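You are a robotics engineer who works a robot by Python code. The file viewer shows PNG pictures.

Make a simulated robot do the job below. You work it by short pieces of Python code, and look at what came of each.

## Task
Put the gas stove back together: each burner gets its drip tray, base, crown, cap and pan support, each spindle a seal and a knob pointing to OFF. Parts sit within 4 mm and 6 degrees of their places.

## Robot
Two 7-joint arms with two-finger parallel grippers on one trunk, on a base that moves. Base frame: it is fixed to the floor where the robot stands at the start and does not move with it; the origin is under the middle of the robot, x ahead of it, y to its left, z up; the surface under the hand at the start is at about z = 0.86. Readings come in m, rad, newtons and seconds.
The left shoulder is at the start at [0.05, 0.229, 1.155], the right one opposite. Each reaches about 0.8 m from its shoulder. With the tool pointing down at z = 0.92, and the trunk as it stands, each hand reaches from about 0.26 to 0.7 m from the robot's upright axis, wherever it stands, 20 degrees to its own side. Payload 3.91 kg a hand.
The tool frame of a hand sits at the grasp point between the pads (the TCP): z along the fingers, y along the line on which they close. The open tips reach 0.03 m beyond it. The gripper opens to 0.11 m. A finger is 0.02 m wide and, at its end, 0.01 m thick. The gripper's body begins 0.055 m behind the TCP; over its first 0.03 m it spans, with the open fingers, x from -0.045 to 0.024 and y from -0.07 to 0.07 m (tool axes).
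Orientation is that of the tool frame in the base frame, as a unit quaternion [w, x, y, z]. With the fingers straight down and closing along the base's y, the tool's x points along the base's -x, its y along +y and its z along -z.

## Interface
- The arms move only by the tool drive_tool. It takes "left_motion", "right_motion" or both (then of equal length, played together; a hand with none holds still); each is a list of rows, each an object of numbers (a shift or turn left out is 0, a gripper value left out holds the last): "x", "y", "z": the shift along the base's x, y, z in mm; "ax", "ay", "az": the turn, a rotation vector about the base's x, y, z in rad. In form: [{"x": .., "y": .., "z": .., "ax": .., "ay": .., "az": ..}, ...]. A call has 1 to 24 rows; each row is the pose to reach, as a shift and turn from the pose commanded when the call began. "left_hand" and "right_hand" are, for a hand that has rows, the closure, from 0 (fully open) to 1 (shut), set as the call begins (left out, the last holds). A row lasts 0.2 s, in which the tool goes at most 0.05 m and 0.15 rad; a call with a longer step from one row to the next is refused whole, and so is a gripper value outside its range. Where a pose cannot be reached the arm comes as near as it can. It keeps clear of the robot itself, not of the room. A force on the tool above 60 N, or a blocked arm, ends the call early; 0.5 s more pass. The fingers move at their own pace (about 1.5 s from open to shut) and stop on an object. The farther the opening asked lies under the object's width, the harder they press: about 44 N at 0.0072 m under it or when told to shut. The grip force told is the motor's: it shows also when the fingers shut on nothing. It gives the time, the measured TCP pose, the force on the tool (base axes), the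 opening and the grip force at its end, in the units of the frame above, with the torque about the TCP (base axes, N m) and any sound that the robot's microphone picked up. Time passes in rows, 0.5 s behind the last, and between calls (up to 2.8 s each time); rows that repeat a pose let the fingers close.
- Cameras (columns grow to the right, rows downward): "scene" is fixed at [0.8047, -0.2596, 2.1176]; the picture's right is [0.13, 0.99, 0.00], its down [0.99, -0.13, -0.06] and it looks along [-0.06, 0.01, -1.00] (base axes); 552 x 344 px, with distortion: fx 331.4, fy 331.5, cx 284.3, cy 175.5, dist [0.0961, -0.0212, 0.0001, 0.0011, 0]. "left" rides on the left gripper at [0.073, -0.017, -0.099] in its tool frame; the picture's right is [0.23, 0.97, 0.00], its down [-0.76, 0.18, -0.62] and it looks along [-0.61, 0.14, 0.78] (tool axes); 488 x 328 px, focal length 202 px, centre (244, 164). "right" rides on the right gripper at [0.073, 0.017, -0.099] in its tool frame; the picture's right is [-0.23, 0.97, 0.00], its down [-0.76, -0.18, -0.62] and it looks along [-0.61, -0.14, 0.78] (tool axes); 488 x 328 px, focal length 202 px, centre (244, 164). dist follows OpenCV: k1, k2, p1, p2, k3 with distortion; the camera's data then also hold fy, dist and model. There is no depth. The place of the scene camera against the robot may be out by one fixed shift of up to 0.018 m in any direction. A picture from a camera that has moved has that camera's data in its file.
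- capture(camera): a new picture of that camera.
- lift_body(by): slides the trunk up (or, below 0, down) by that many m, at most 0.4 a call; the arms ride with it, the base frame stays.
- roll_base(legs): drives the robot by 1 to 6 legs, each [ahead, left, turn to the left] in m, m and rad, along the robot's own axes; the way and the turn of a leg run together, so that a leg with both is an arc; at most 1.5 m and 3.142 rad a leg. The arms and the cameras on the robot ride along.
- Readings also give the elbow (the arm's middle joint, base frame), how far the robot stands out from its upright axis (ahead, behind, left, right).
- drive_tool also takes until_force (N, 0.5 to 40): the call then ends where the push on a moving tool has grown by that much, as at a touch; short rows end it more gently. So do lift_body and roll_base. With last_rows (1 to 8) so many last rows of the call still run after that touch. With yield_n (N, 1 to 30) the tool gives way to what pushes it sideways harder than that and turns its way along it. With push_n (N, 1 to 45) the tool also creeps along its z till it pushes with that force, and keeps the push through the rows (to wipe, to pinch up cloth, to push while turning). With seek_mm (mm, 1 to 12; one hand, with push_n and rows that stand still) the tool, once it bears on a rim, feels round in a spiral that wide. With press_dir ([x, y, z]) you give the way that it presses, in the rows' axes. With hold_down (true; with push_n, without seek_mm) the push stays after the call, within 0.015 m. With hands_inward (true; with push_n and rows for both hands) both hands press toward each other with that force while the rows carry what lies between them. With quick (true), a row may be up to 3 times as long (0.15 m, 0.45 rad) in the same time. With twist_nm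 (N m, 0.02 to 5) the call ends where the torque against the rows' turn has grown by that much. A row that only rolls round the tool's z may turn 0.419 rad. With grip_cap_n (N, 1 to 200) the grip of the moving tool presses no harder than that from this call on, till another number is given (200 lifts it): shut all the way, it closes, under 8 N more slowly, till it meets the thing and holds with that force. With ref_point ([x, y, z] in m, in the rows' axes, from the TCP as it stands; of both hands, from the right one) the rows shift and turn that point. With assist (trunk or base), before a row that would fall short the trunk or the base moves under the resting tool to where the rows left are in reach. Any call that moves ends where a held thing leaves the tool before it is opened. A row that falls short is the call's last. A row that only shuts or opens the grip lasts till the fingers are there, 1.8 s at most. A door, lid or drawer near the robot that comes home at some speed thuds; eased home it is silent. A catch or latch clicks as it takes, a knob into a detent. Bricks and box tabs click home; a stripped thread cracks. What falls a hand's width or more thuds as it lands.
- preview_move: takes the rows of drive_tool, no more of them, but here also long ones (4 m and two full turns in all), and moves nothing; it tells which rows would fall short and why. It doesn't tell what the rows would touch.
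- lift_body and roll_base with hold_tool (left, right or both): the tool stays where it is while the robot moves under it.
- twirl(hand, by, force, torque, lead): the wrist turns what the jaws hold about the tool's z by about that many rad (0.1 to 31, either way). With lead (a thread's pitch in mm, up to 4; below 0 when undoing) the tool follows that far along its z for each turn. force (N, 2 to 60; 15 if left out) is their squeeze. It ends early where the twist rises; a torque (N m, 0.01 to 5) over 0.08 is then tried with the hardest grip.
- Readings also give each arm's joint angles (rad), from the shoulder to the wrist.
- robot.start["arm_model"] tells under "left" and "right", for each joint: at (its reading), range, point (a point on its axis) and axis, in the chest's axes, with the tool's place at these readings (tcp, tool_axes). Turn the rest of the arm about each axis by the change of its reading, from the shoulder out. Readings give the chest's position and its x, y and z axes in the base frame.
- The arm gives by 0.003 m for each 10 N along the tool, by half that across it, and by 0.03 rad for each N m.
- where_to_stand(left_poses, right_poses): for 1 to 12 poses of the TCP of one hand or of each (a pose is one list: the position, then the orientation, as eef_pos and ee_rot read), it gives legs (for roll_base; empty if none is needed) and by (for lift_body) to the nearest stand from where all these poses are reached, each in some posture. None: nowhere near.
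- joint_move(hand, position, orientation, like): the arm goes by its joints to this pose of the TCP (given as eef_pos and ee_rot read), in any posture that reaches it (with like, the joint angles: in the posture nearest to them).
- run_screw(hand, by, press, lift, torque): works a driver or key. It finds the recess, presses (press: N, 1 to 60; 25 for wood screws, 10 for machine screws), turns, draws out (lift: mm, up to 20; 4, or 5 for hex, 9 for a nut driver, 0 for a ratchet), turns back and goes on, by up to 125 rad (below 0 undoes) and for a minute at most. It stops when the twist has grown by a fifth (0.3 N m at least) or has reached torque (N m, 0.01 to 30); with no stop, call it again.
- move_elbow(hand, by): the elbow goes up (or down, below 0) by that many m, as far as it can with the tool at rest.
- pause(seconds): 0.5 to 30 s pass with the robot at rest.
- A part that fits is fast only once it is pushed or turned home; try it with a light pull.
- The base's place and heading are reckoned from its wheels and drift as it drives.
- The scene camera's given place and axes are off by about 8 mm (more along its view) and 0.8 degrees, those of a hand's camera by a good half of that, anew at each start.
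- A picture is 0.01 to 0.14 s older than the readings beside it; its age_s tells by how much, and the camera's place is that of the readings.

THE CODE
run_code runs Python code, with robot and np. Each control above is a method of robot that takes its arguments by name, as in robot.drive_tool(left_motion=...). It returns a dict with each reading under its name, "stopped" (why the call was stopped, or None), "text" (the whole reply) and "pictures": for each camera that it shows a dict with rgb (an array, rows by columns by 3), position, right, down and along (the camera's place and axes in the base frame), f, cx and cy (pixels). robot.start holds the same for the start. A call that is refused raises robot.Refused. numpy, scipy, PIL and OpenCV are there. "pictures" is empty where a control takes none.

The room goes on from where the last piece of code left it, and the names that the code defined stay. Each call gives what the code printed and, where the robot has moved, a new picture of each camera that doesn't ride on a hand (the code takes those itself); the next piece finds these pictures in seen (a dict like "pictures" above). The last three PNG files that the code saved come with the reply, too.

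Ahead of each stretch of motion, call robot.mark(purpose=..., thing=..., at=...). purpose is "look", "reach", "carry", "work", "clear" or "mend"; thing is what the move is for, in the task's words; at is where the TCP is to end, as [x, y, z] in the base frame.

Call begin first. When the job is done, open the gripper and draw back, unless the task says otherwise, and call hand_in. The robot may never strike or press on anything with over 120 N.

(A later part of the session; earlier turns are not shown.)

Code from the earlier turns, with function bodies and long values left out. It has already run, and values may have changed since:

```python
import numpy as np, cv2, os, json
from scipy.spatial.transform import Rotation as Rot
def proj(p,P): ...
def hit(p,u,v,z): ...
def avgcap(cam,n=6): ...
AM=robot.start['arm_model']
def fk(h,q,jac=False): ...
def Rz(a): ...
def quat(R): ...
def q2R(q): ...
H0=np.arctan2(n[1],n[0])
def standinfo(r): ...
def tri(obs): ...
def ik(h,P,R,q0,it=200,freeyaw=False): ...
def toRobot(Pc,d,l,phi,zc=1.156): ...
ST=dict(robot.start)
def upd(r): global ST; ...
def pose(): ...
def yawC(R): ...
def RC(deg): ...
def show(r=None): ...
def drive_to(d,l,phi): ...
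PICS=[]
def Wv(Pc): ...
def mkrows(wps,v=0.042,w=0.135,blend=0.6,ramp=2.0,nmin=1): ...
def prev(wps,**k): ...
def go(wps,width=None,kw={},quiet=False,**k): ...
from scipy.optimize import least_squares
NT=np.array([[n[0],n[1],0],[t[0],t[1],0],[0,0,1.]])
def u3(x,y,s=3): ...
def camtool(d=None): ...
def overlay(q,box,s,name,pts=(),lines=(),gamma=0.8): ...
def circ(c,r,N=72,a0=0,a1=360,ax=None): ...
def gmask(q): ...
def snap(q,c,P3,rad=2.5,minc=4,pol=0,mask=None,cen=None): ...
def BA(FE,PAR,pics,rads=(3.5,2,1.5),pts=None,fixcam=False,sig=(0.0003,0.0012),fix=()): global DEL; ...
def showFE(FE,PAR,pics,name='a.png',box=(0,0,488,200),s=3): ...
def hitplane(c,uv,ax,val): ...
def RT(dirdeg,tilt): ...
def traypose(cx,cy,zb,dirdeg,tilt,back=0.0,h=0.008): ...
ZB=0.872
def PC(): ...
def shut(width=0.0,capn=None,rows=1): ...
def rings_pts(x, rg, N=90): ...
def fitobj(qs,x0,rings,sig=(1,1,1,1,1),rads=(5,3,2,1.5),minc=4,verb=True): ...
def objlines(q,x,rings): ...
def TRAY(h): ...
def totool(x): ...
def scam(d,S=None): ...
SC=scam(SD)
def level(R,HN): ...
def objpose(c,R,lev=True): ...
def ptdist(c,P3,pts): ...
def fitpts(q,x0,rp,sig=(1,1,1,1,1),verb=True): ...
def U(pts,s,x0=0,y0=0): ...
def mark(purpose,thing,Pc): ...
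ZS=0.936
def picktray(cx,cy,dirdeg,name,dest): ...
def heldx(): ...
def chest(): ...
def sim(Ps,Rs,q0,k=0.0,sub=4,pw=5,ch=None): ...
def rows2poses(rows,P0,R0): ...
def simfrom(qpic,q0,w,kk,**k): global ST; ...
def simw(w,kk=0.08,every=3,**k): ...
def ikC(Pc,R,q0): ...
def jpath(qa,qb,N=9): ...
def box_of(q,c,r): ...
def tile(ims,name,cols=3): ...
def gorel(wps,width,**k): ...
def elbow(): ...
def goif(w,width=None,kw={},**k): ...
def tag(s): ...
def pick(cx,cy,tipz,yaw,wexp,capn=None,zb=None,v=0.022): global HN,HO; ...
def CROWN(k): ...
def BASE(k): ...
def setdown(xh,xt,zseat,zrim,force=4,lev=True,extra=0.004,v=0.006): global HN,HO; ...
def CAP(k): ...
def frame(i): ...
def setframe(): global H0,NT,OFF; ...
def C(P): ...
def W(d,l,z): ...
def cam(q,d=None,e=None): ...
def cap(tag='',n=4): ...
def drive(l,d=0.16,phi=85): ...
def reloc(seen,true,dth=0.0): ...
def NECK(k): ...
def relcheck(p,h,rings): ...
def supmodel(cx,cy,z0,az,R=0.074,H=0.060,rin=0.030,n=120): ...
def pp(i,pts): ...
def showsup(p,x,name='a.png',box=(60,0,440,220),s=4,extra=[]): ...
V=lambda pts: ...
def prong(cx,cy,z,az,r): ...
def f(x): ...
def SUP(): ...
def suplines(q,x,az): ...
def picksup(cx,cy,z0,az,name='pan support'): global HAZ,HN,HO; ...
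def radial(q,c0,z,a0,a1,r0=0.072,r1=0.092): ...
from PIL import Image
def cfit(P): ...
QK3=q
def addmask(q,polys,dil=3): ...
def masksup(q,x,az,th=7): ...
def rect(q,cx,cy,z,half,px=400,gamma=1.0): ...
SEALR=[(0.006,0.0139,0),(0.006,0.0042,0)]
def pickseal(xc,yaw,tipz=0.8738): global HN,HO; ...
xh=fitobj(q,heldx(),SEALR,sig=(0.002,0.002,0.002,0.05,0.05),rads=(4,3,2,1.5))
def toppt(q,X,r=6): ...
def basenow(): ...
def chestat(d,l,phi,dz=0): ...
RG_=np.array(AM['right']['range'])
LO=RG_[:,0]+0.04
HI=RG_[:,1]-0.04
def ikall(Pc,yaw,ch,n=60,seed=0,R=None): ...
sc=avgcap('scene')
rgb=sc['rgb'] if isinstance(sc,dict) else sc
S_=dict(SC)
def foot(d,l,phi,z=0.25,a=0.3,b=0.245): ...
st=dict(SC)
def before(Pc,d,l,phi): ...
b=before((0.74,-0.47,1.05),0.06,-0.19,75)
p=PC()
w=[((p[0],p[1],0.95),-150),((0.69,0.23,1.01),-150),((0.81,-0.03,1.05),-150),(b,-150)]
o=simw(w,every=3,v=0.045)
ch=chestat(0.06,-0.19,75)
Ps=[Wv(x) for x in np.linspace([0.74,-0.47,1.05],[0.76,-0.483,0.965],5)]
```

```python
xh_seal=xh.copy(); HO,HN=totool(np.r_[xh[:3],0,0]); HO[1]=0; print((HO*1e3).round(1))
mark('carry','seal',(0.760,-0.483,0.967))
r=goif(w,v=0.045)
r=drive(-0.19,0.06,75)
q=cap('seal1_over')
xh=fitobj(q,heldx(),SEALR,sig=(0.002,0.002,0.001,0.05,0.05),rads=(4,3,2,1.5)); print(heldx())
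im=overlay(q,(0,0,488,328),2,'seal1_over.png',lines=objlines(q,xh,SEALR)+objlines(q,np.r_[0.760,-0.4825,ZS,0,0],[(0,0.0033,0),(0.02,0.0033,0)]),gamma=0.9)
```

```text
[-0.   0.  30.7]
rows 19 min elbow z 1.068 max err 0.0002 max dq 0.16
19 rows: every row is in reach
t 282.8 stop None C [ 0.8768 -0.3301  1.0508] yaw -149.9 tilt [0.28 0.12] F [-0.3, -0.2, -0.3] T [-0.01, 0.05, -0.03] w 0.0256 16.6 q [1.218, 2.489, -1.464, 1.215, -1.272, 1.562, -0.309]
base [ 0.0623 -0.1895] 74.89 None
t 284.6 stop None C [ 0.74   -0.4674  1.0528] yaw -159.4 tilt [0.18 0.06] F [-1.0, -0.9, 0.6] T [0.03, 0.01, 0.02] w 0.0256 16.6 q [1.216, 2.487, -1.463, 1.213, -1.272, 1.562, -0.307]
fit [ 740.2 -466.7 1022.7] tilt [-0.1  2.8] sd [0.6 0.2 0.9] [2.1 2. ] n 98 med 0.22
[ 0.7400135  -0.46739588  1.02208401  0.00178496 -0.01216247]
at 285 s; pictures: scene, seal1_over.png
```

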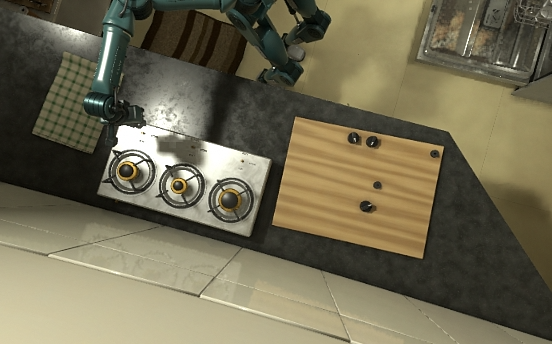

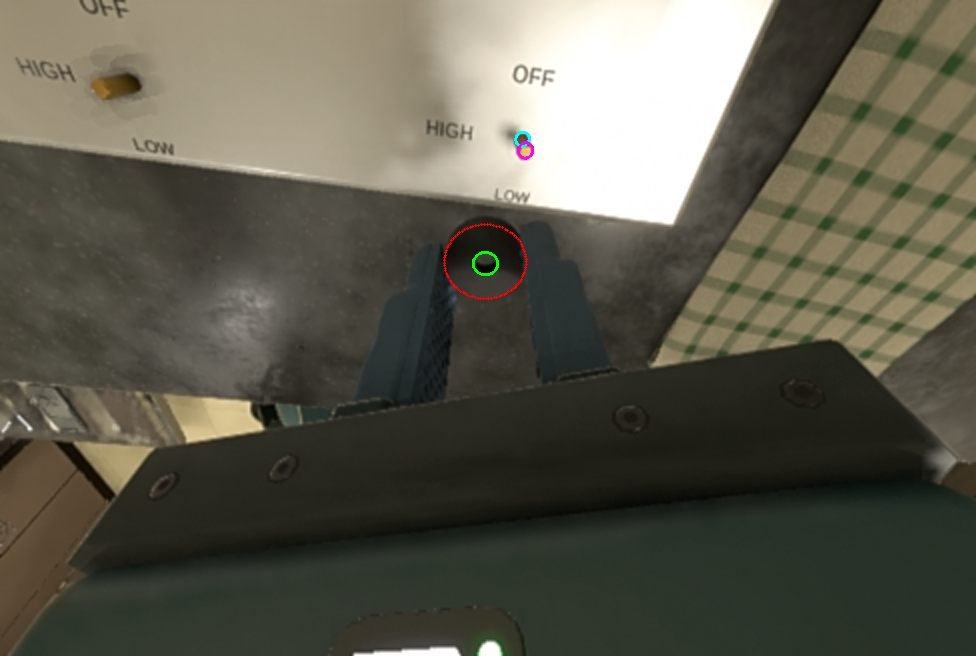

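```python
QO1=q
u=toppt(q,(0.760,-0.4825,0.956)); sp=hit(cam(q),u[0],u[1],0.956); print('top',(sp*1e3).round(1))
im=rect(q,sp[0],sp[1],ZS,0.06,px=720,gamma=1.5).copy(); cv2.drawMarker(im,(360,360),(255,0,0),cv2.MARKER_CROSS,700,1); Image.fromarray(im).save('s1_labels.png')
R=level(pose()[1],HN); a=np.radians(yawC(pose()[1])); fw=np.array([np.cos(a),np.sin(a),0])
r=go([objpose(sp+fw*0.013+[0,0,0.011],R,True)],v=0.025)
q=cap('seal1_hover',n=8)
xh=fitobj(q,heldx(),SEALR,sig=(0.002,0.002,0.0002,0.01,0.01),rads=(3,2,1.5)); print(heldx())
u=toppt(q,sp,r=7); sp2=hit(cam(q),u[0],u[1],0.956); print('top',(sp2*1e3).round(1))
im=overlay(q,(200,70,290,160),10,'seal1_hover.png',lines=objlines(q,xh,SEALR)+objlines(q,np.r_[sp2[:2],ZS,0,0],[(0,0.0033,0),(0.02,0.0033,0)]),gamma=0.9)
```

```text
top [ 759.3 -482.9  956. ]
t 285.9 stop None C [ 0.7468 -0.4856  0.9966] yaw -159.4 tilt [-0.25 -0.11] F [-0.3, 0.1, -0.2] T [0.0, -0.04, -0.03] w 0.0256 16.2 q [1.309, 2.44, -1.606, 1.134, -1.306, 1.477, -0.368]
fit [ 746.8 -485.6  965.9] tilt [-0.1 -0.1] sd [0.2 0.2 0.2] [0.6 0.6] n 82 med 0.55
[ 0.74664447 -0.48575349  0.96588471 -0.00116029 -0.00472609]
code136:7: RuntimeWarning: invalid value encountered in scalar divide
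  return np.array([x0+(wv*xx).sum()/wv.sum(),y0+(wv*yy).sum()/wv.sum()])
top [nan nan nan]
at 286 s; pictures: scene, s1_labels.png, seal1_hover.png
```

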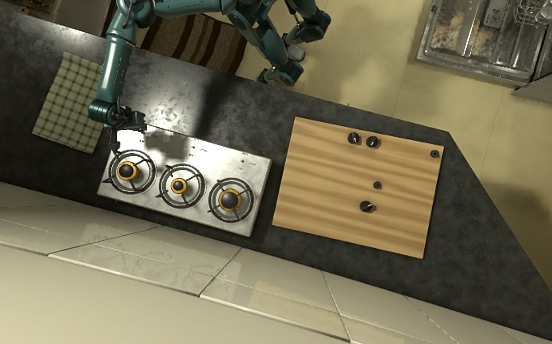

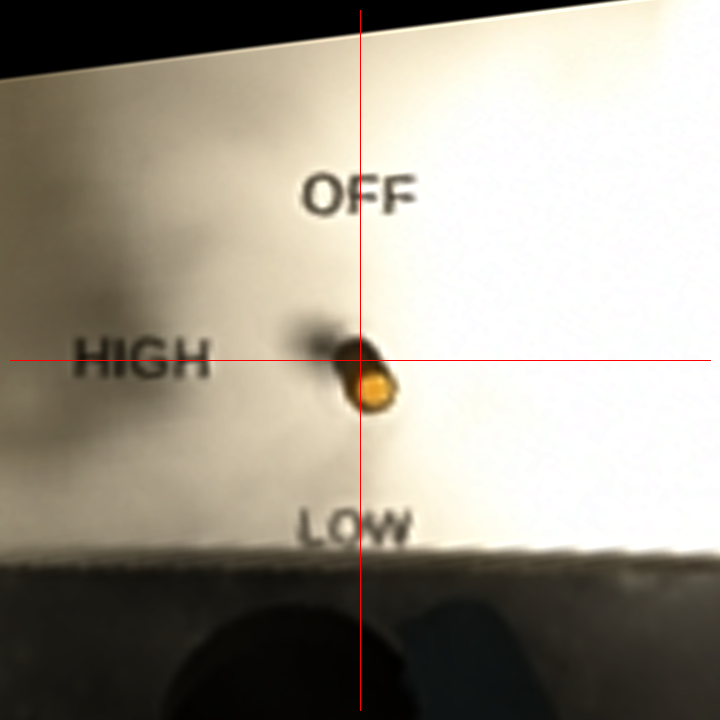

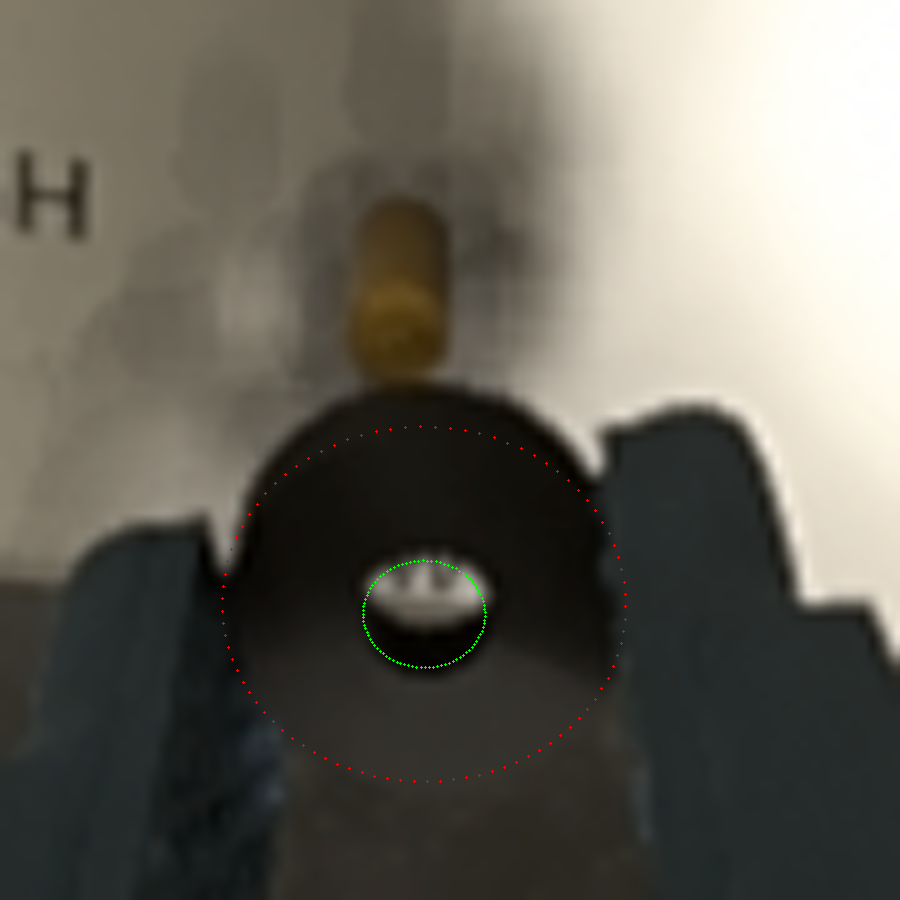

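```python
from scipy.spatial import ConvexHull
def sil(c,x,r=0.0035,h=0.020,ch=0.0006):
    P=np.r_[circ([x[0],x[1],ZS],r,36),circ([x[0],x[1],ZS+h-ch],r,36),circ([x[0],x[1],ZS+h],r-ch,36)]
    uv=proj(c,P); return uv[ConvexHull(uv).vertices]
def sdist(poly,X):
    e=np.roll(poly,-1,0)-poly; n=np.c_[e[:,1],-e[:,0]]; n/=np.linalg.norm(n,axis=1)[:,None]+1e-12
    if np.sum((poly-poly.mean(0))*n)<0: n=-n
    return ((X[:,None,:]-poly[None])*n[None]).sum(2).max(1)
def fitsp(q,x0,h0=0.020,freeh=False,excl=None,name=None,r0=0.0035):
    c=cam(q); im=q['rgb'].astype(float)+4
    Y=(im[...,0]-im[...,2])/(im[...,0]+im[...,2])      # brass is far yellower than steel
    Y=np.clip((Y-0.17)/(0.42-0.17),0,1)
    yy,xx=np.mgrid[:Y.shape[0],:Y.shape[1]]
    u=proj(c,np.array([x0[0],x0[1],ZS+0.01])); m=(abs(xx-u[0])<26)&(abs(yy-u[1])<26)
    if excl is not None:
        X=np.c_[xx[m],yy[m]].astype(float); k=sdist(excl[ConvexHull(excl).vertices],X)>1.5; m[m]=k
    X=np.c_[xx[m],yy[m]].astype(float); y=Y[m]
    x=np.array([x0[0],x0[1],r0,h0])
    for s_ in (2.5,1.2,0.5):
        f=lambda x:np.r_[1/(1+np.exp(np.clip(sdist(sil(c,x,x[2],x[3]),X)/s_,-30,30)))-y,(x[2]-r0)/0.0005,(x[3]-h0)/(0.01 if freeh else 0.00002)]
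        x=least_squares(f,x,x_scale=0.001,diff_step=None).x
    print('spindle',(x*1e3).round(2)); return x
ex=np.concatenate(objlines(q,xh,[(0,0.0145,0),(0.006,0.0145,0)]))
x1=fitsp(q,sp,excl=ex); x1f=fitsp(q,sp,excl=ex,freeh=True)
x0_=fitsp(QO1,sp); 
for i in (67,): fitsp(PICS[i],sp,freeh=True)
SEALR2=[(0.006,0.0044,0),(0.0,0.0139,0,yawC(pose()[1])+180-75,yawC(pose()[1])+180+75),(0.0,0.0044,0,yawC(pose()[1])-70,yawC(pose()[1])+70)]
xh=fitobj(q,heldx(),SEALR2,sig=(0.002,0.002,0.0002,0.01,0.01),rads=(2,1.5,1))
im=overlay(q,(210,80,280,155),12,'seal1_hover2.png',lines=objlines(q,xh,SEALR2)+[sil(cam(q),x1,x1[2],x1[3])],gamma=0.6)
```

```text
spindle [ 758.89 -482.21    3.4    20.  ]
spindle [ 758.83 -482.22    3.42   19.41]
spindle [ 758.78 -482.5     2.86   20.  ]
spindle [ 759.05 -483.23    3.47   18.46]
fit [ 747.  -485.8  965.9] tilt [-0.2 -0.4] sd [0.1 0.1 0.2] [0.5 0.4] n 233 med 0.12
at 286 s; pictures: seal1_hover2.png
```

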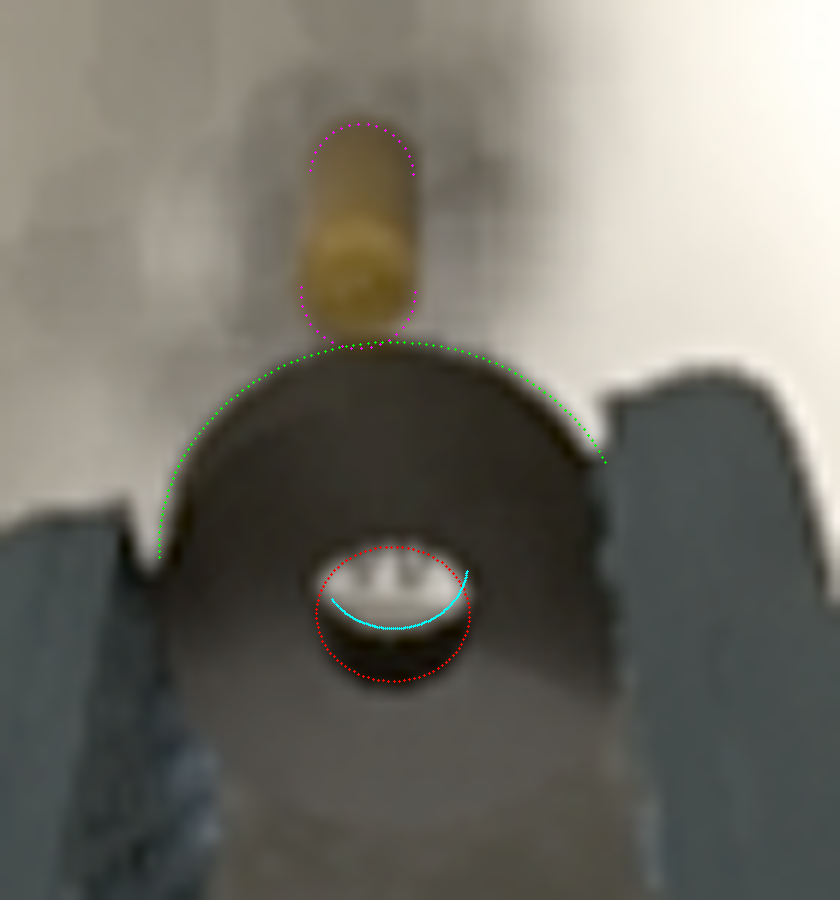

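```python
def thread(xh,xt,zseat,ztop,force=4,extra=0.003,v=0.006,R=None):
    global HO,HN
    HO,HN=totool(xh); R=pose()[1] if R is None else R
    w=[objpose((xt[0],xt[1],max(ztop+0.0055,min(xh[2]-0.003,ztop+0.008))),R,True),objpose((xt[0],xt[1],zseat-extra),R,True)]
    r=go(w,kw=dict(until_force=force),v=v,blend=0.3)
    h=heldx(); print('part at',(h[:3]*1e3).round(1),'seat',round(zseat*1e3,1),'tilt',np.degrees(h[3:]).round(1))
    return h
h=thread(np.r_[xh[:3],heldx()[3:]],(0.7590,-0.4822),ZS,0.956)
q=cap('seal1_down')
im=overlay(q,(195,80,295,165),10,'seal1_down.png',gamma=0.6)
```

```text
t 288.7 stop stopped in row 10 (right hand): the force on the tool changed by as much as was asked; the commanded pose now lies on the row's line, as far along as the tool got C [ 0.7585 -0.4838  0.9676] yaw -159.5 tilt [-0.87 -0.11] F [-0.3, -0.2, 0.8] T [0.02, -0.01, -0.03] w 0.0256 16.2 q [1.356, 2.379, -1.684, 1.079, -1.312, 1.431, -0.377]
part at [ 758.4 -484.   936.9] seat 936.0 tilt [-0.1  0.3]
at 289 s; pictures: scene, seal1_down.png
```

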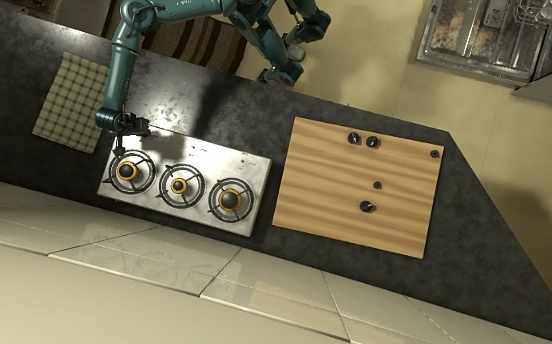

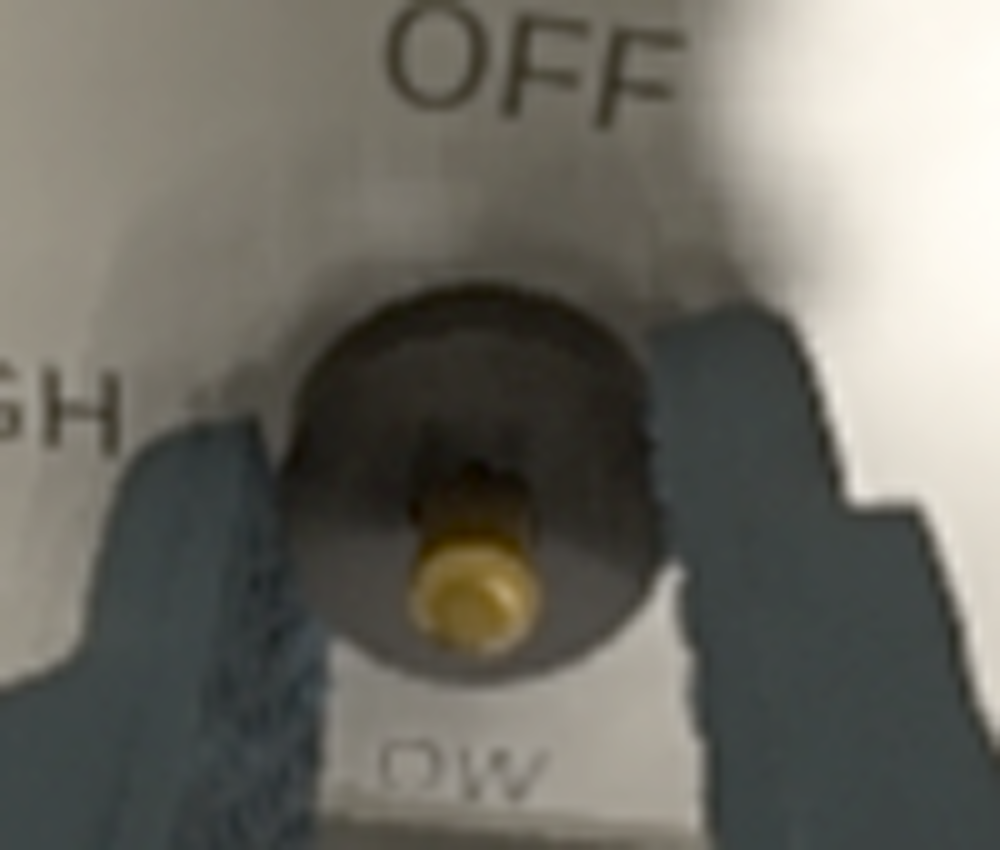

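```python
p=PC(); tgt=np.array([p[0],p[1],1.008])
mark('clear','seal',tgt)
r=gorel([(tgt,-159.5)],0.036,v=0.03)
q=cap('seal1_rel')
im1=overlay(q,(195,70,295,155),8,'seal1_rel.png',gamma=0.6)
c=(0.567,0.249)
mark('reach','knob',(c[0],c[1],0.918))
w=[((0.75,-0.40,1.03),-160),((0.72,-0.10,1.03),-160),((c[0]+0.02,c[1]-0.04,0.995),-160),((c[0],c[1],0.962),-160)]
o=simw(w,every=3,v=0.044)
r=goif(w,width=0.028,v=0.044)
q=cap('knob1_pre',n=8); QK1=q
im=overlay(q,(0,0,488,328),2,'knob1_pre.png')
u=proj(cam(q),np.array([c[0],c[1],0.885])); print(u); im=overlay(q,(u[0]-45,u[1]-40,u[0]+45,u[1]+45),10,'knob1_prez.png',gamma=0.5)
```

```text
t 290.9 stop None C [ 0.759  -0.4842  1.0036] yaw -159.5 tilt [-0.04 -0.03] F [-0.8, 0.7, -0.5] T [0.02, 0.0, 0.03] w 0.0359 0.0 q [1.283, 2.4, -1.592, 1.075, -1.281, 1.484, -0.386]
[[ 1.27  2.4  -1.58  1.11 -1.28  1.48 -0.36  0.46 -0.45  1.22  0.  ]
 [ 1.15  2.41 -1.43  1.46 -1.24  1.46  0.01  0.46 -0.45  1.25  0.  ]
 [ 1.03  2.27 -1.26  1.65 -1.24  1.43  0.38  0.5  -0.41  1.25  0.  ]
 [ 0.88  2.01 -0.98  1.68 -1.3   1.49  0.71  0.55 -0.35  1.24  0.  ]
 [ 0.81  1.62 -0.68  1.69 -1.52  1.7   1.05  0.6  -0.27  1.17  0.  ]
 [ 1.03  1.14 -0.7   1.54 -1.82  1.92  1.22  0.6  -0.14  1.09  0.  ]
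 [ 1.18  0.82 -0.87  1.25 -1.97  1.86  1.24  0.56 -0.05  1.08  0.  ]
 [ 1.19  0.79 -0.89  1.22 -1.97  1.84  1.25  0.56 -0.04  1.08  0.  ]]
rows 20 min elbow z 1.08 max err 0.0003 max dq 0.18
rows 20 min elbow z 1.08 max err 0.0003 max dq 0.18
20 rows: every row is in reach
t 295.3 stop None C [0.5648 0.2498 0.9636] yaw -160.0 tilt [-0.05  0.33] F [-1.1, -0.8, -0.9] T [0.02, -0.01, -0.03] w 0.0276 0.1 q [1.241, 0.815, -0.995, 1.222, -1.902, 1.791, 1.264]
[244.08505655  99.72931087]
at 295 s; pictures: scene, seal1_rel.png, knob1_pre.png, knob1_prez.png
```

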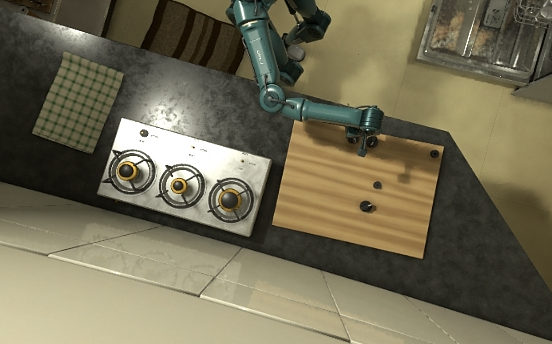

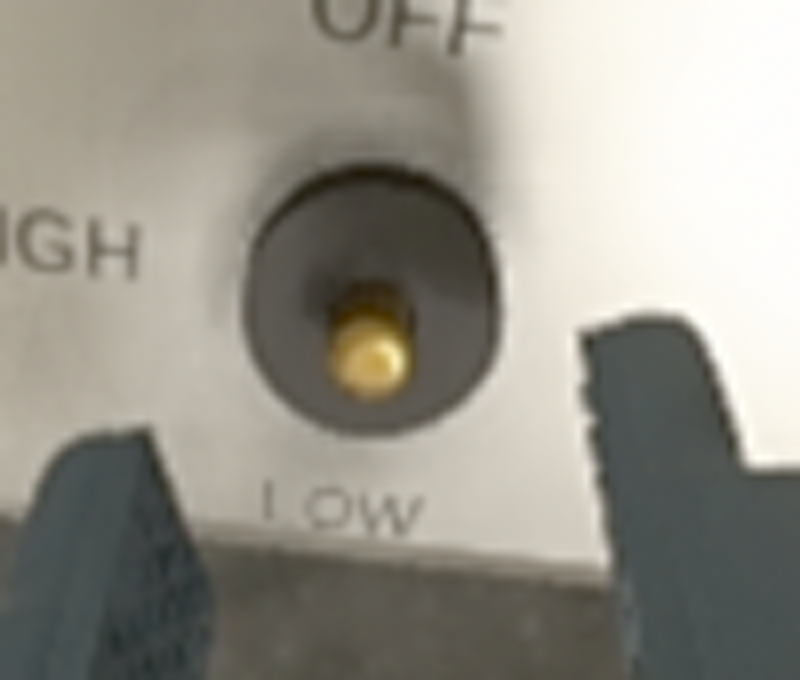

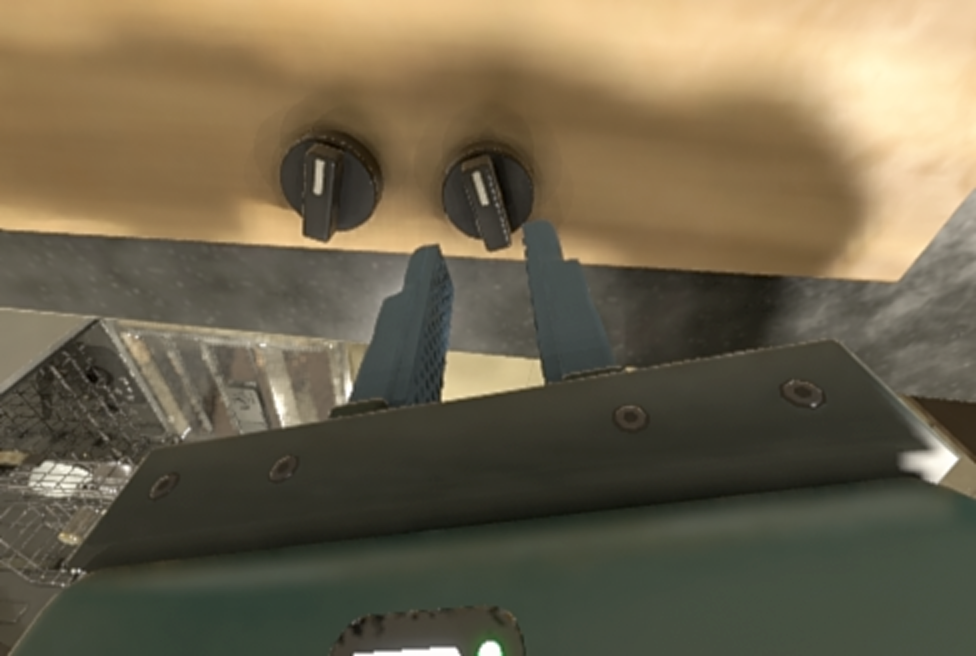

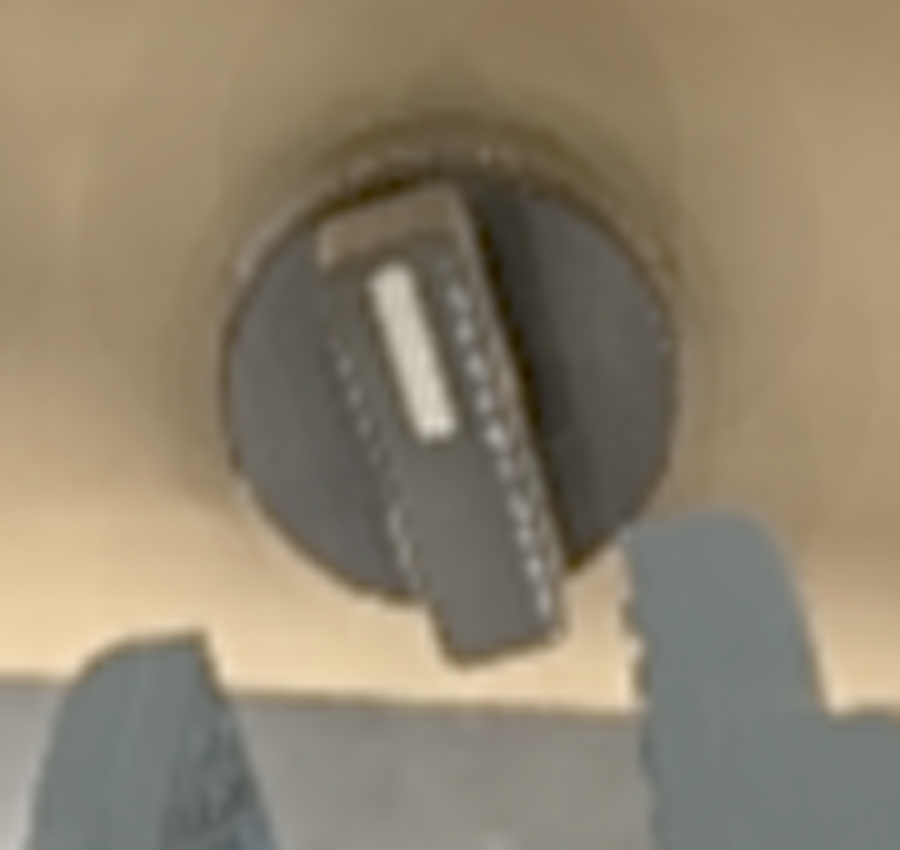

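```python
def U1(p): return U(p,10,199,59)
def U3(p): return U(p,10,110,80)
def kpt(x,a,b,z): # x=(cx,cy,z0,az)
    return np.array([x[0]+a*np.cos(x[3])-b*np.sin(x[3]),x[1]+a*np.sin(x[3])+b*np.cos(x[3]),x[2]+z])
c1,c3=cam(QK1),cam(QK3)
def f(v):
    R0,R1,h1,h2,Lb,Wb,r1,r2=v[:8]; a=np.r_[v[8:10],ZB,v[10]]; b=np.r_[v[11:13],ZB,v[13]]
    e=[ptdist(c1,circ(a[:3],R0,360),U1([(340,140),(400,115),(460,108),(530,122),(600,165),(660,240)])),
       ptdist(c1,circ(a[:3]+[0,0,h1],R1,360),U1([(222,400),(240,490),(300,560),(380,600),(600,555),(660,480),(680,380),(370,163),(490,153),(580,190)])),
       (proj(c1,np.array([kpt(a,Lb,Wb,h2),kpt(a,Lb,-Wb,h2),kpt(a,-Lb,Wb,h2),kpt(a,-Lb,-Wb,h2),kpt(a,r2,0,h2),kpt(a,r1,0,h2),kpt(a,Lb,Wb,h1),kpt(a,Lb,-Wb,h1)]))-U1([(322,275),(455,237),(450,672),(565,637),(390,267),(437,437),(320,225),(450,182)])).ravel(),
       ptdist(c3,circ(b[:3],R0,360),U3([(335,172),(420,150),(520,175),(620,245),(688,345),(697,420)])),
       ptdist(c3,circ(b[:3]+[0,0,h1],R1,360),U3([(345,205),(405,205),(458,215),(540,255),(600,305),(645,365),(260,515),(330,570),(400,603)])),
       (proj(c3,np.array([kpt(b,Lb,Wb,h2),kpt(b,Lb,-Wb,h2),kpt(b,r2,0,h2),kpt(b,r1,0,h2)]))-U3([(140,412),(187,348),(170,392),(325,492)])).ravel()]
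    return np.concatenate(e)
v0=np.r_[0.0207,0.02,0.012,0.026,0.018,0.005,0.003,0.017,0.566,0.249,np.radians(20),0.8063,0.3547,np.radians(129)]
s_=least_squares(f,v0,x_scale=0.001,loss='soft_l1',f_scale=0.5); v=s_.x
print('R0,R1,h1,h2,Lb,Wb,r1,r2',(v[:8]*1e3).round(1)); print((v[8:10]*1e3).round(1),np.degrees(v[10]).round(1),(v[11:13]*1e3).round(1),np.degrees(v[13]).round(1)); print(np.abs(s_.fun).round(1))
KN=v[:8].copy()
def klines(q,x):
    R0,R1,h1,h2,Lb,Wb,r1,r2=KN; c=cam(q); s=np.linspace(0,1,12)[:,None]
    co=[kpt(x,Lb,Wb,h2),kpt(x,Lb,-Wb,h2),kpt(x,-Lb,-Wb,h2),kpt(x,-Lb,Wb,h2)]
    return [proj(c,circ(x[:3],R0,60)),proj(c,circ(x[:3]+np.array([0,0,h1]),R1,60)),proj(c,np.concatenate([co[i]*(1-s)+co[(i+1)%4]*s for i in range(4)])),proj(c,kpt(x,r1,0,h2)*(1-s)+kpt(x,r2,0,h2)*s)]
k1=np.r_[v[8:10],ZB,v[10]]; k3=np.r_[v[11:13],ZB,v[13]]
a=overlay(QK1,(209,64,279,134),8,None,lines=klines(QK1,k1),gamma=0.5); b=overlay(QK3,(118,85,188,155),8,None,lines=klines(QK3,k3),gamma=0.5)
Image.fromarray(np.hstack([a,b])).save('knobfit.png')
```

```text
R0,R1,h1,h2,Lb,Wb,r1,r2 [21.4 21.  10.8 27.1 17.8  5.3  3.3 17.1]
[567.4 249.5] 23.2 [805.7 354.2] 129.8
[0.2 0.  0.2 0.2 0.  0.3 0.6 0.3 0.2 0.1 0.3 0.2 0.5 0.1 0.1 0.2 0.1 0.5 0.5 0.4 0.1 0.2 0.1 0.3 0.3 0.1 0.1 0.4 1.1 0.8 0.1 0.2 0.6 0.2 0.1 0.2 0.  0.3 0.2
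 0.  0.3 0.3 0.4 0.5 0.4 0.1 0.1 0.3 1.8 0.1 0.7 0.  0.1 0.5 0.1]
at 295 s; pictures: knobfit.png
```

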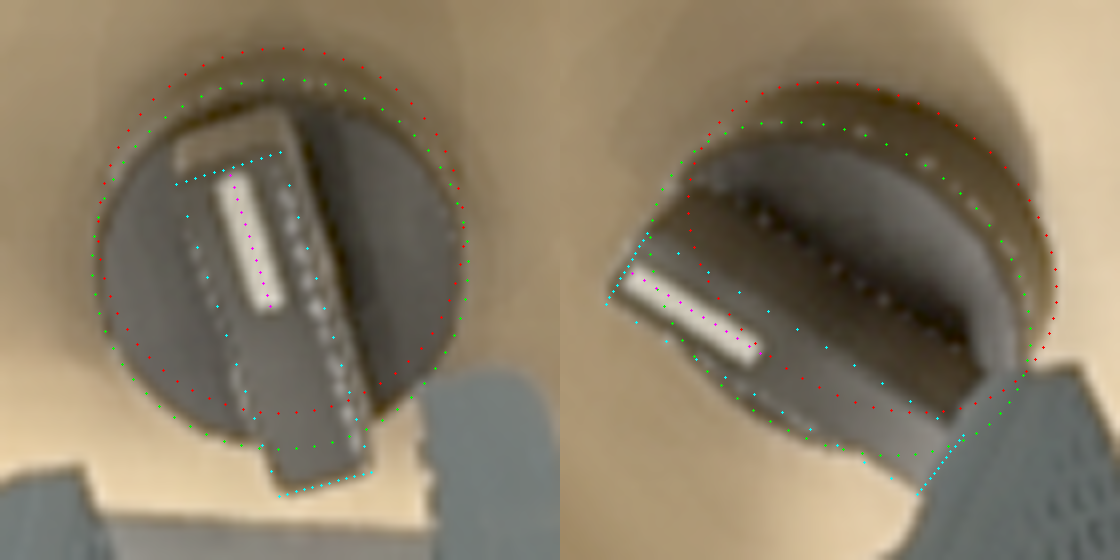

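```python
def pickknob(k,yaw,tip=0.015):
    global HO,HN,HAZ
    go([((k[0],k[1],ZB+tip+0.052),yaw),((k[0],k[1],ZB+tip+0.03),yaw)],v=0.015,kw=dict(until_force=5))
    shut(0.0,capn=200)
    P,R=pose(); Rc=NT@R
    off=Rc.T@(np.array([k[0],k[1],ZB])-PC()); print('object in tool frame',(off*1e3).round(1))
    HO=np.array([off[0],0,off[2]]); HN=Rc.T@np.array([0,0,1.])
pickknob(k1,np.degrees(k1[3])-180)
q=cap('knob1_grip',n=8); QKG1=q
h=heldx(); kx=np.r_[h[:3],np.radians(yawC(pose()[1])+180)]
im=overlay(q,(190,75,300,185),9,'knob1_grip.png',lines=klines(q,kx),gamma=0.5)
```

```text
t 297.7 stop None C [0.5705 0.2508 0.916 ] yaw -156.7 tilt [0.13 0.17] F [0.7, 0.3, 0.4] T [-0.01, -0.01, -0.01] w 0.0276 0.1 q [1.169, 0.812, -1.019, 1.189, -1.923, 1.695, 1.183]
t 298.5 stop None C [0.5703 0.2509 0.9161] yaw -156.7 tilt [0.13 0.17] F [-0.7, -0.2, 0.8] T [0.01, 0.01, -0.01] w 0.0109 43.4 q [1.169, 0.812, -1.019, 1.19, -1.923, 1.695, 1.183]
object in tool frame [-3.3  0.1 44.1]
at 299 s; pictures: scene, knob1_grip.png
```

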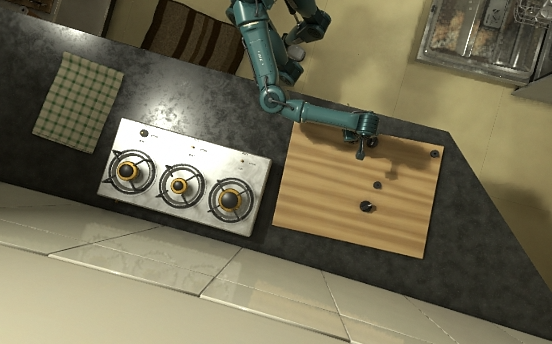

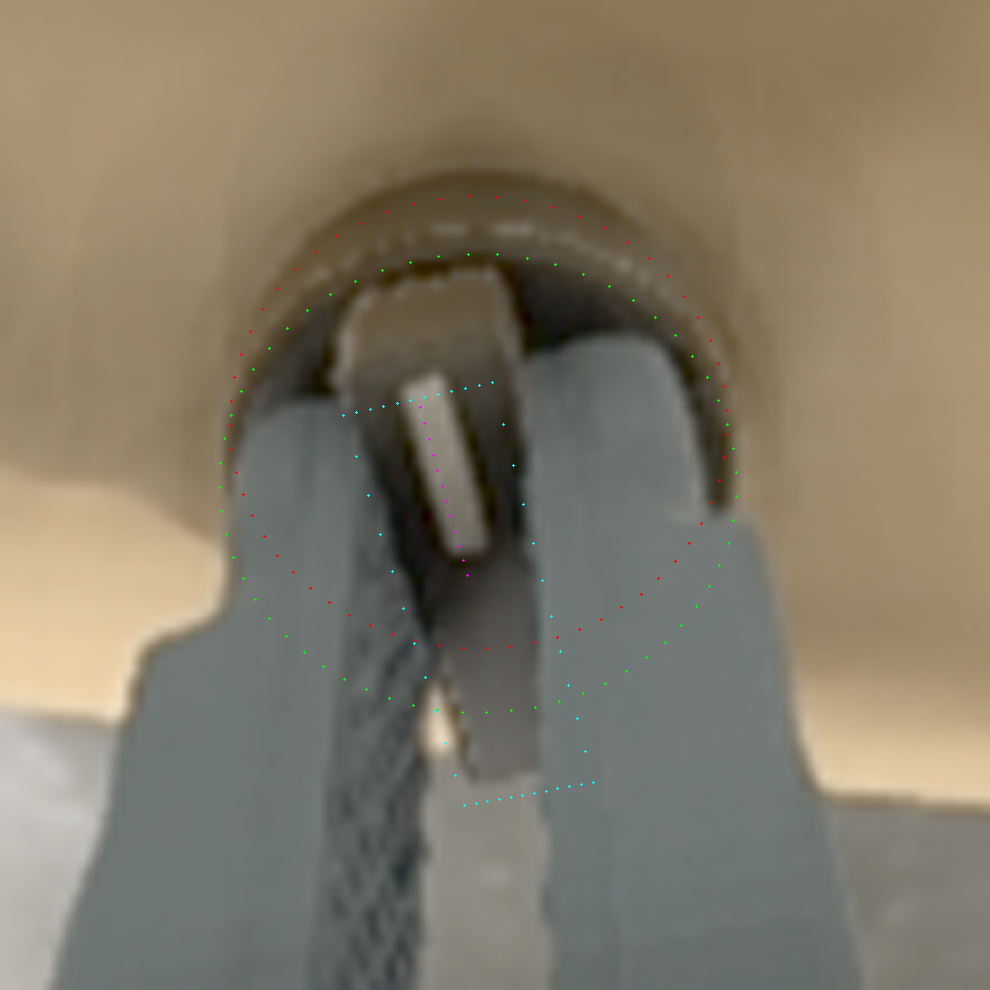

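```python
def fitknob(q,x0,bot=None,ptr=None,top=None,corners=None,sig=(1,1,1e-4,1)):
    R0,R1,h1,h2,Lb,Wb,r1,r2=KN; c=cam(q); x0=np.array(x0,float)
    def f(x):
        e=[]
        if bot is not None: e.append(ptdist(c,circ(x[:3],R0,720),bot))
        if top is not None: e.append(ptdist(c,circ(x[:3]+np.array([0,0,h1]),R1,720),top))
        if ptr is not None: e.append((proj(c,np.array([kpt(x,r2,0,h2),kpt(x,r1,0,h2)]))-ptr).ravel())
        if corners is not None:
            for (a,b),u in corners: e.append(proj(c,kpt(x,a*Lb,b*Wb,h2))-u)
        return np.r_[np.concatenate(e)/0.4,(x-x0)/np.array(sig)]
    s=least_squares(f,x0,x_scale=0.001); x=s.x
    print('knob',(x[:3]*1e3).round(1),'az',np.degrees(x[3]).round(1),'res',(s.fun[:-4]*0.4).round(1)); return x
Ug=lambda p:U(p,9,190,75)
kw_=dict(bot=Ug([(300,243),(380,190),(480,170),(580,192),(660,250),(715,325)]),ptr=Ug([(424,378),(470,552)]),corners=[((-1,1),Ug([(468,785)])[0])])
kx1=fitknob(q,kx,**kw_); kx2=fitknob(q,kx,sig=(1,1,0.003,1),**kw_)
print((totool(np.r_[kx1[:3],0,0])[0]*1e3).round(1),(totool(np.r_[kx2[:3],0,0])[0]*1e3).round(1))
im=overlay(QK1,(130,55,200,130),12,'knob2_z.png',gamma=0.5)
```

```text
knob [569.3 249.8 872. ] az 23.1 res [ 0.1 -0.1 -0.2  0.1  0.7  0.2 -0.2  0.3 -0.1 -0.  -0.3  0.2]
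knob [569.  249.7 871.3] az 23.2 res [ 0.  -0.2 -0.3  0.   0.6  0.1 -0.2  0.3 -0.1 -0.2 -0.2 -0.1]
[-1.5  0.6 44.1] [-1.8  0.5 44.8]
at 299 s; pictures: knob2_z.png
```

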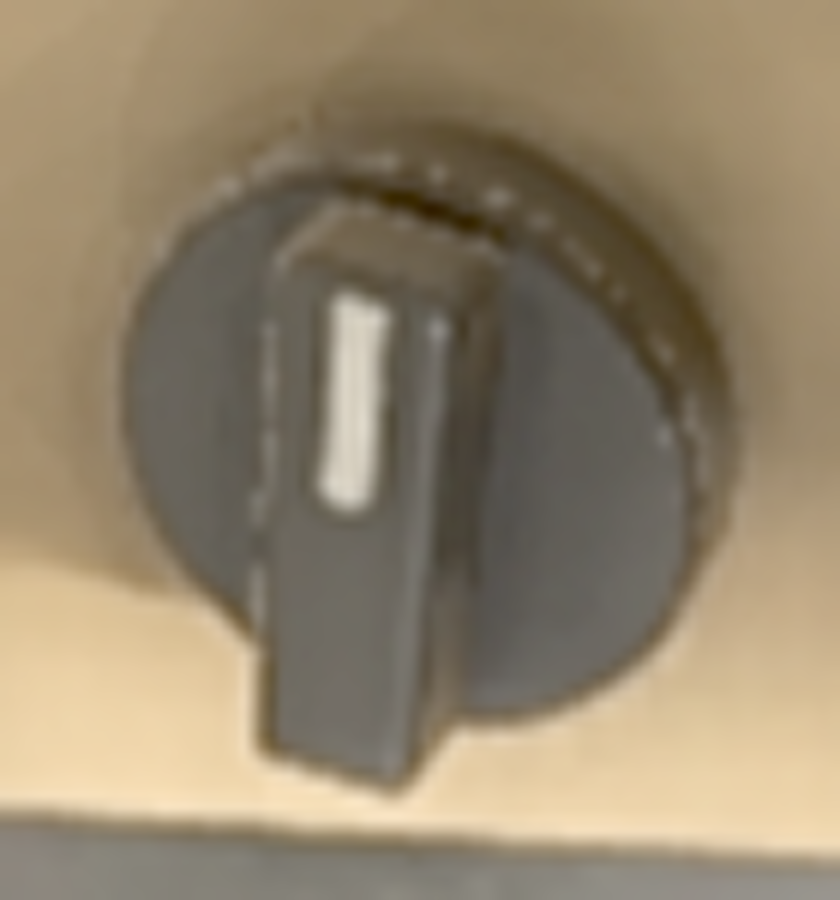

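```python
U2=lambda p:U(p,12,130,55)
k2=fitknob(QK1,np.r_[0.565,0.317,ZB,np.radians(-10)],bot=U2([(430,120),(520,143),(620,205),(700,300),(740,420)]),top=U2([(120,400),(150,530),(230,630),(500,728),(600,700),(680,610)]),ptr=U2([(362,298),(346,517)]),corners=[((-1,1),U2([(258,755)])[0]),((-1,-1),U2([(400,798)])[0])])
HO=np.array([-0.00165,0.00055,0.0444]); HN=(NT@pose()[1]).T@np.array([0,0,1.]); print(HN)
s=np.array([0.7589,-0.4825]); YK=-180.4
Rk=level(RC(YK),HN)
hov=objpose((s[0]-0.022,s[1],0.970),Rk,False)
mark('carry','knob',(s[0]-0.0016,s[1],0.9864))
p=PC()
w=[((p[0],p[1],0.975),-157),((0.61,0.17,1.02),-159),((0.715,-0.10,1.045),-167),((0.735,-0.40,1.04),-178),hov]
o=simw(w,every=3,v=0.044)
r=goif(w,v=0.044)
q=cap('knob1_hover',n=8); QKH1=q
h=heldx(); kx=np.r_[h[:3],np.radians(yawC(pose()[1])+180)]; print(h)
ex=np.concatenate(klines(q,kx)[:2])
x1=fitsp(q,s,h0=0.0192,excl=ex)
im=overlay(q,(190,50,300,185),7,'knob1_hover.png',lines=klines(q,kx)+[sil(cam(q),x1,x1[2],x1[3])],gamma=0.55)
```

```text
knob [563.4 319.6 872. ] az -11.5 res [ 0.2 -0.1 -0.3 -0.5 -0.2  0.1 -0.7 -0.5  0.2  0.2  0.5 -0.3  0.5 -0.  -1.  -0.5  0.1  0.2  0. ]
[ 0.00199993  0.000012   -0.999998  ]
[[ 1.19  0.82 -1.02  1.2  -1.91  1.71  1.19  0.56 -0.05  1.08  0.  ]
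 [ 1.28  1.04 -0.98  1.4  -1.78  1.87  1.23  0.59 -0.1   1.12  0.  ]
 [ 1.21  1.44 -0.96  1.64 -1.6   1.83  1.18  0.61 -0.22  1.14  0.  ]
 [ 1.16  1.83 -1.03  1.71 -1.45  1.7   0.98  0.58 -0.33  1.19  0.  ]
 [ 1.2   2.16 -1.19  1.71 -1.36  1.61  0.73  0.52 -0.41  1.22  0.  ]
 [ 1.26  2.39 -1.34  1.6  -1.34  1.58  0.46  0.46 -0.45  1.22  0.  ]
 [ 1.32  2.49 -1.47  1.33 -1.36  1.56  0.15  0.44 -0.47  1.21  0.  ]
 [ 1.35  2.48 -1.53  1.2  -1.37  1.55  0.03  0.44 -0.47  1.21  0.  ]]
rows 21 min elbow z 1.081 max err 0.0002 max dq 0.14
rows 21 min elbow z 1.081 max err 0.0002 max dq 0.14
21 rows: every row is in reach
t 303.2 stop None C [ 0.7373 -0.4839  1.0153] yaw 179.7 tilt [0.16 0.03] F [0.4, -0.1, 0.0] T [-0.03, 0.01, 0.02] w 0.0109 43.7 q [1.351, 2.478, -1.525, 1.19, -1.381, 1.55, 0.03]
[ 0.73579128 -0.48454841  0.97089715 -0.00155197 -0.00034941]
spindle [ 755.43 -481.81    4.59   19.2 ]
at 303 s; pictures: scene, knob1_hover.png
```

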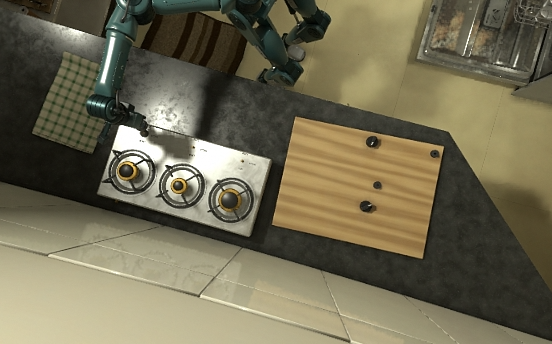

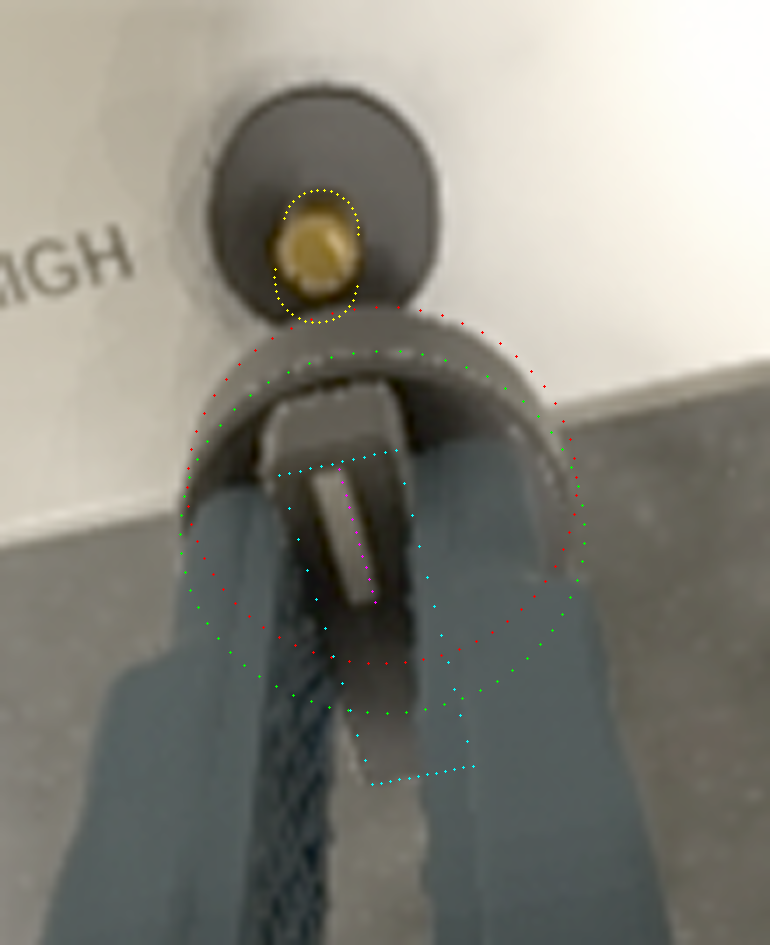

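```python
im=overlay(q,(208,55,283,140),12,'knob1_hoverz.png',gamma=0.55)
TIP=[(0.0192,0.0034,(-1,-0.5,0))]
xt=fitobj(q,(0.7589,-0.4825,ZS),TIP,sig=(1,1,1e-5,1e-4,1e-4),rads=(3,2,1.5))
addmask(q,klines(q,kx)[:2],dil=1)
xs_=fitobj(q,(0.7589,-0.4825,ZS),[(0.006,0.0139,1,90,270),(0.0,0.0139,1,-80,80)],sig=(1,1,1e-5,1e-4,1e-4),rads=(3,2,1.5))
im=overlay(q,(208,55,283,140),12,'knob1_hoverz2.png',lines=objlines(q,xt,TIP)+objlines(q,xs_,[(0.006,0.0139,1),(0,0.0139,1)]),gamma=0.55)
```

```text
fit [ 759.2 -482.3  936. ] tilt [0. 0.] sd [0.1 0.1 0. ] [0. 0.] n 67 med 0.33
fit [ 757.6 -482.9  936. ] tilt [-0.  0.] sd [0.1 0.1 0. ] [0. 0.] n 137 med 0.12
at 303 s; pictures: knob1_hoverz.png, knob1_hoverz2.png
```

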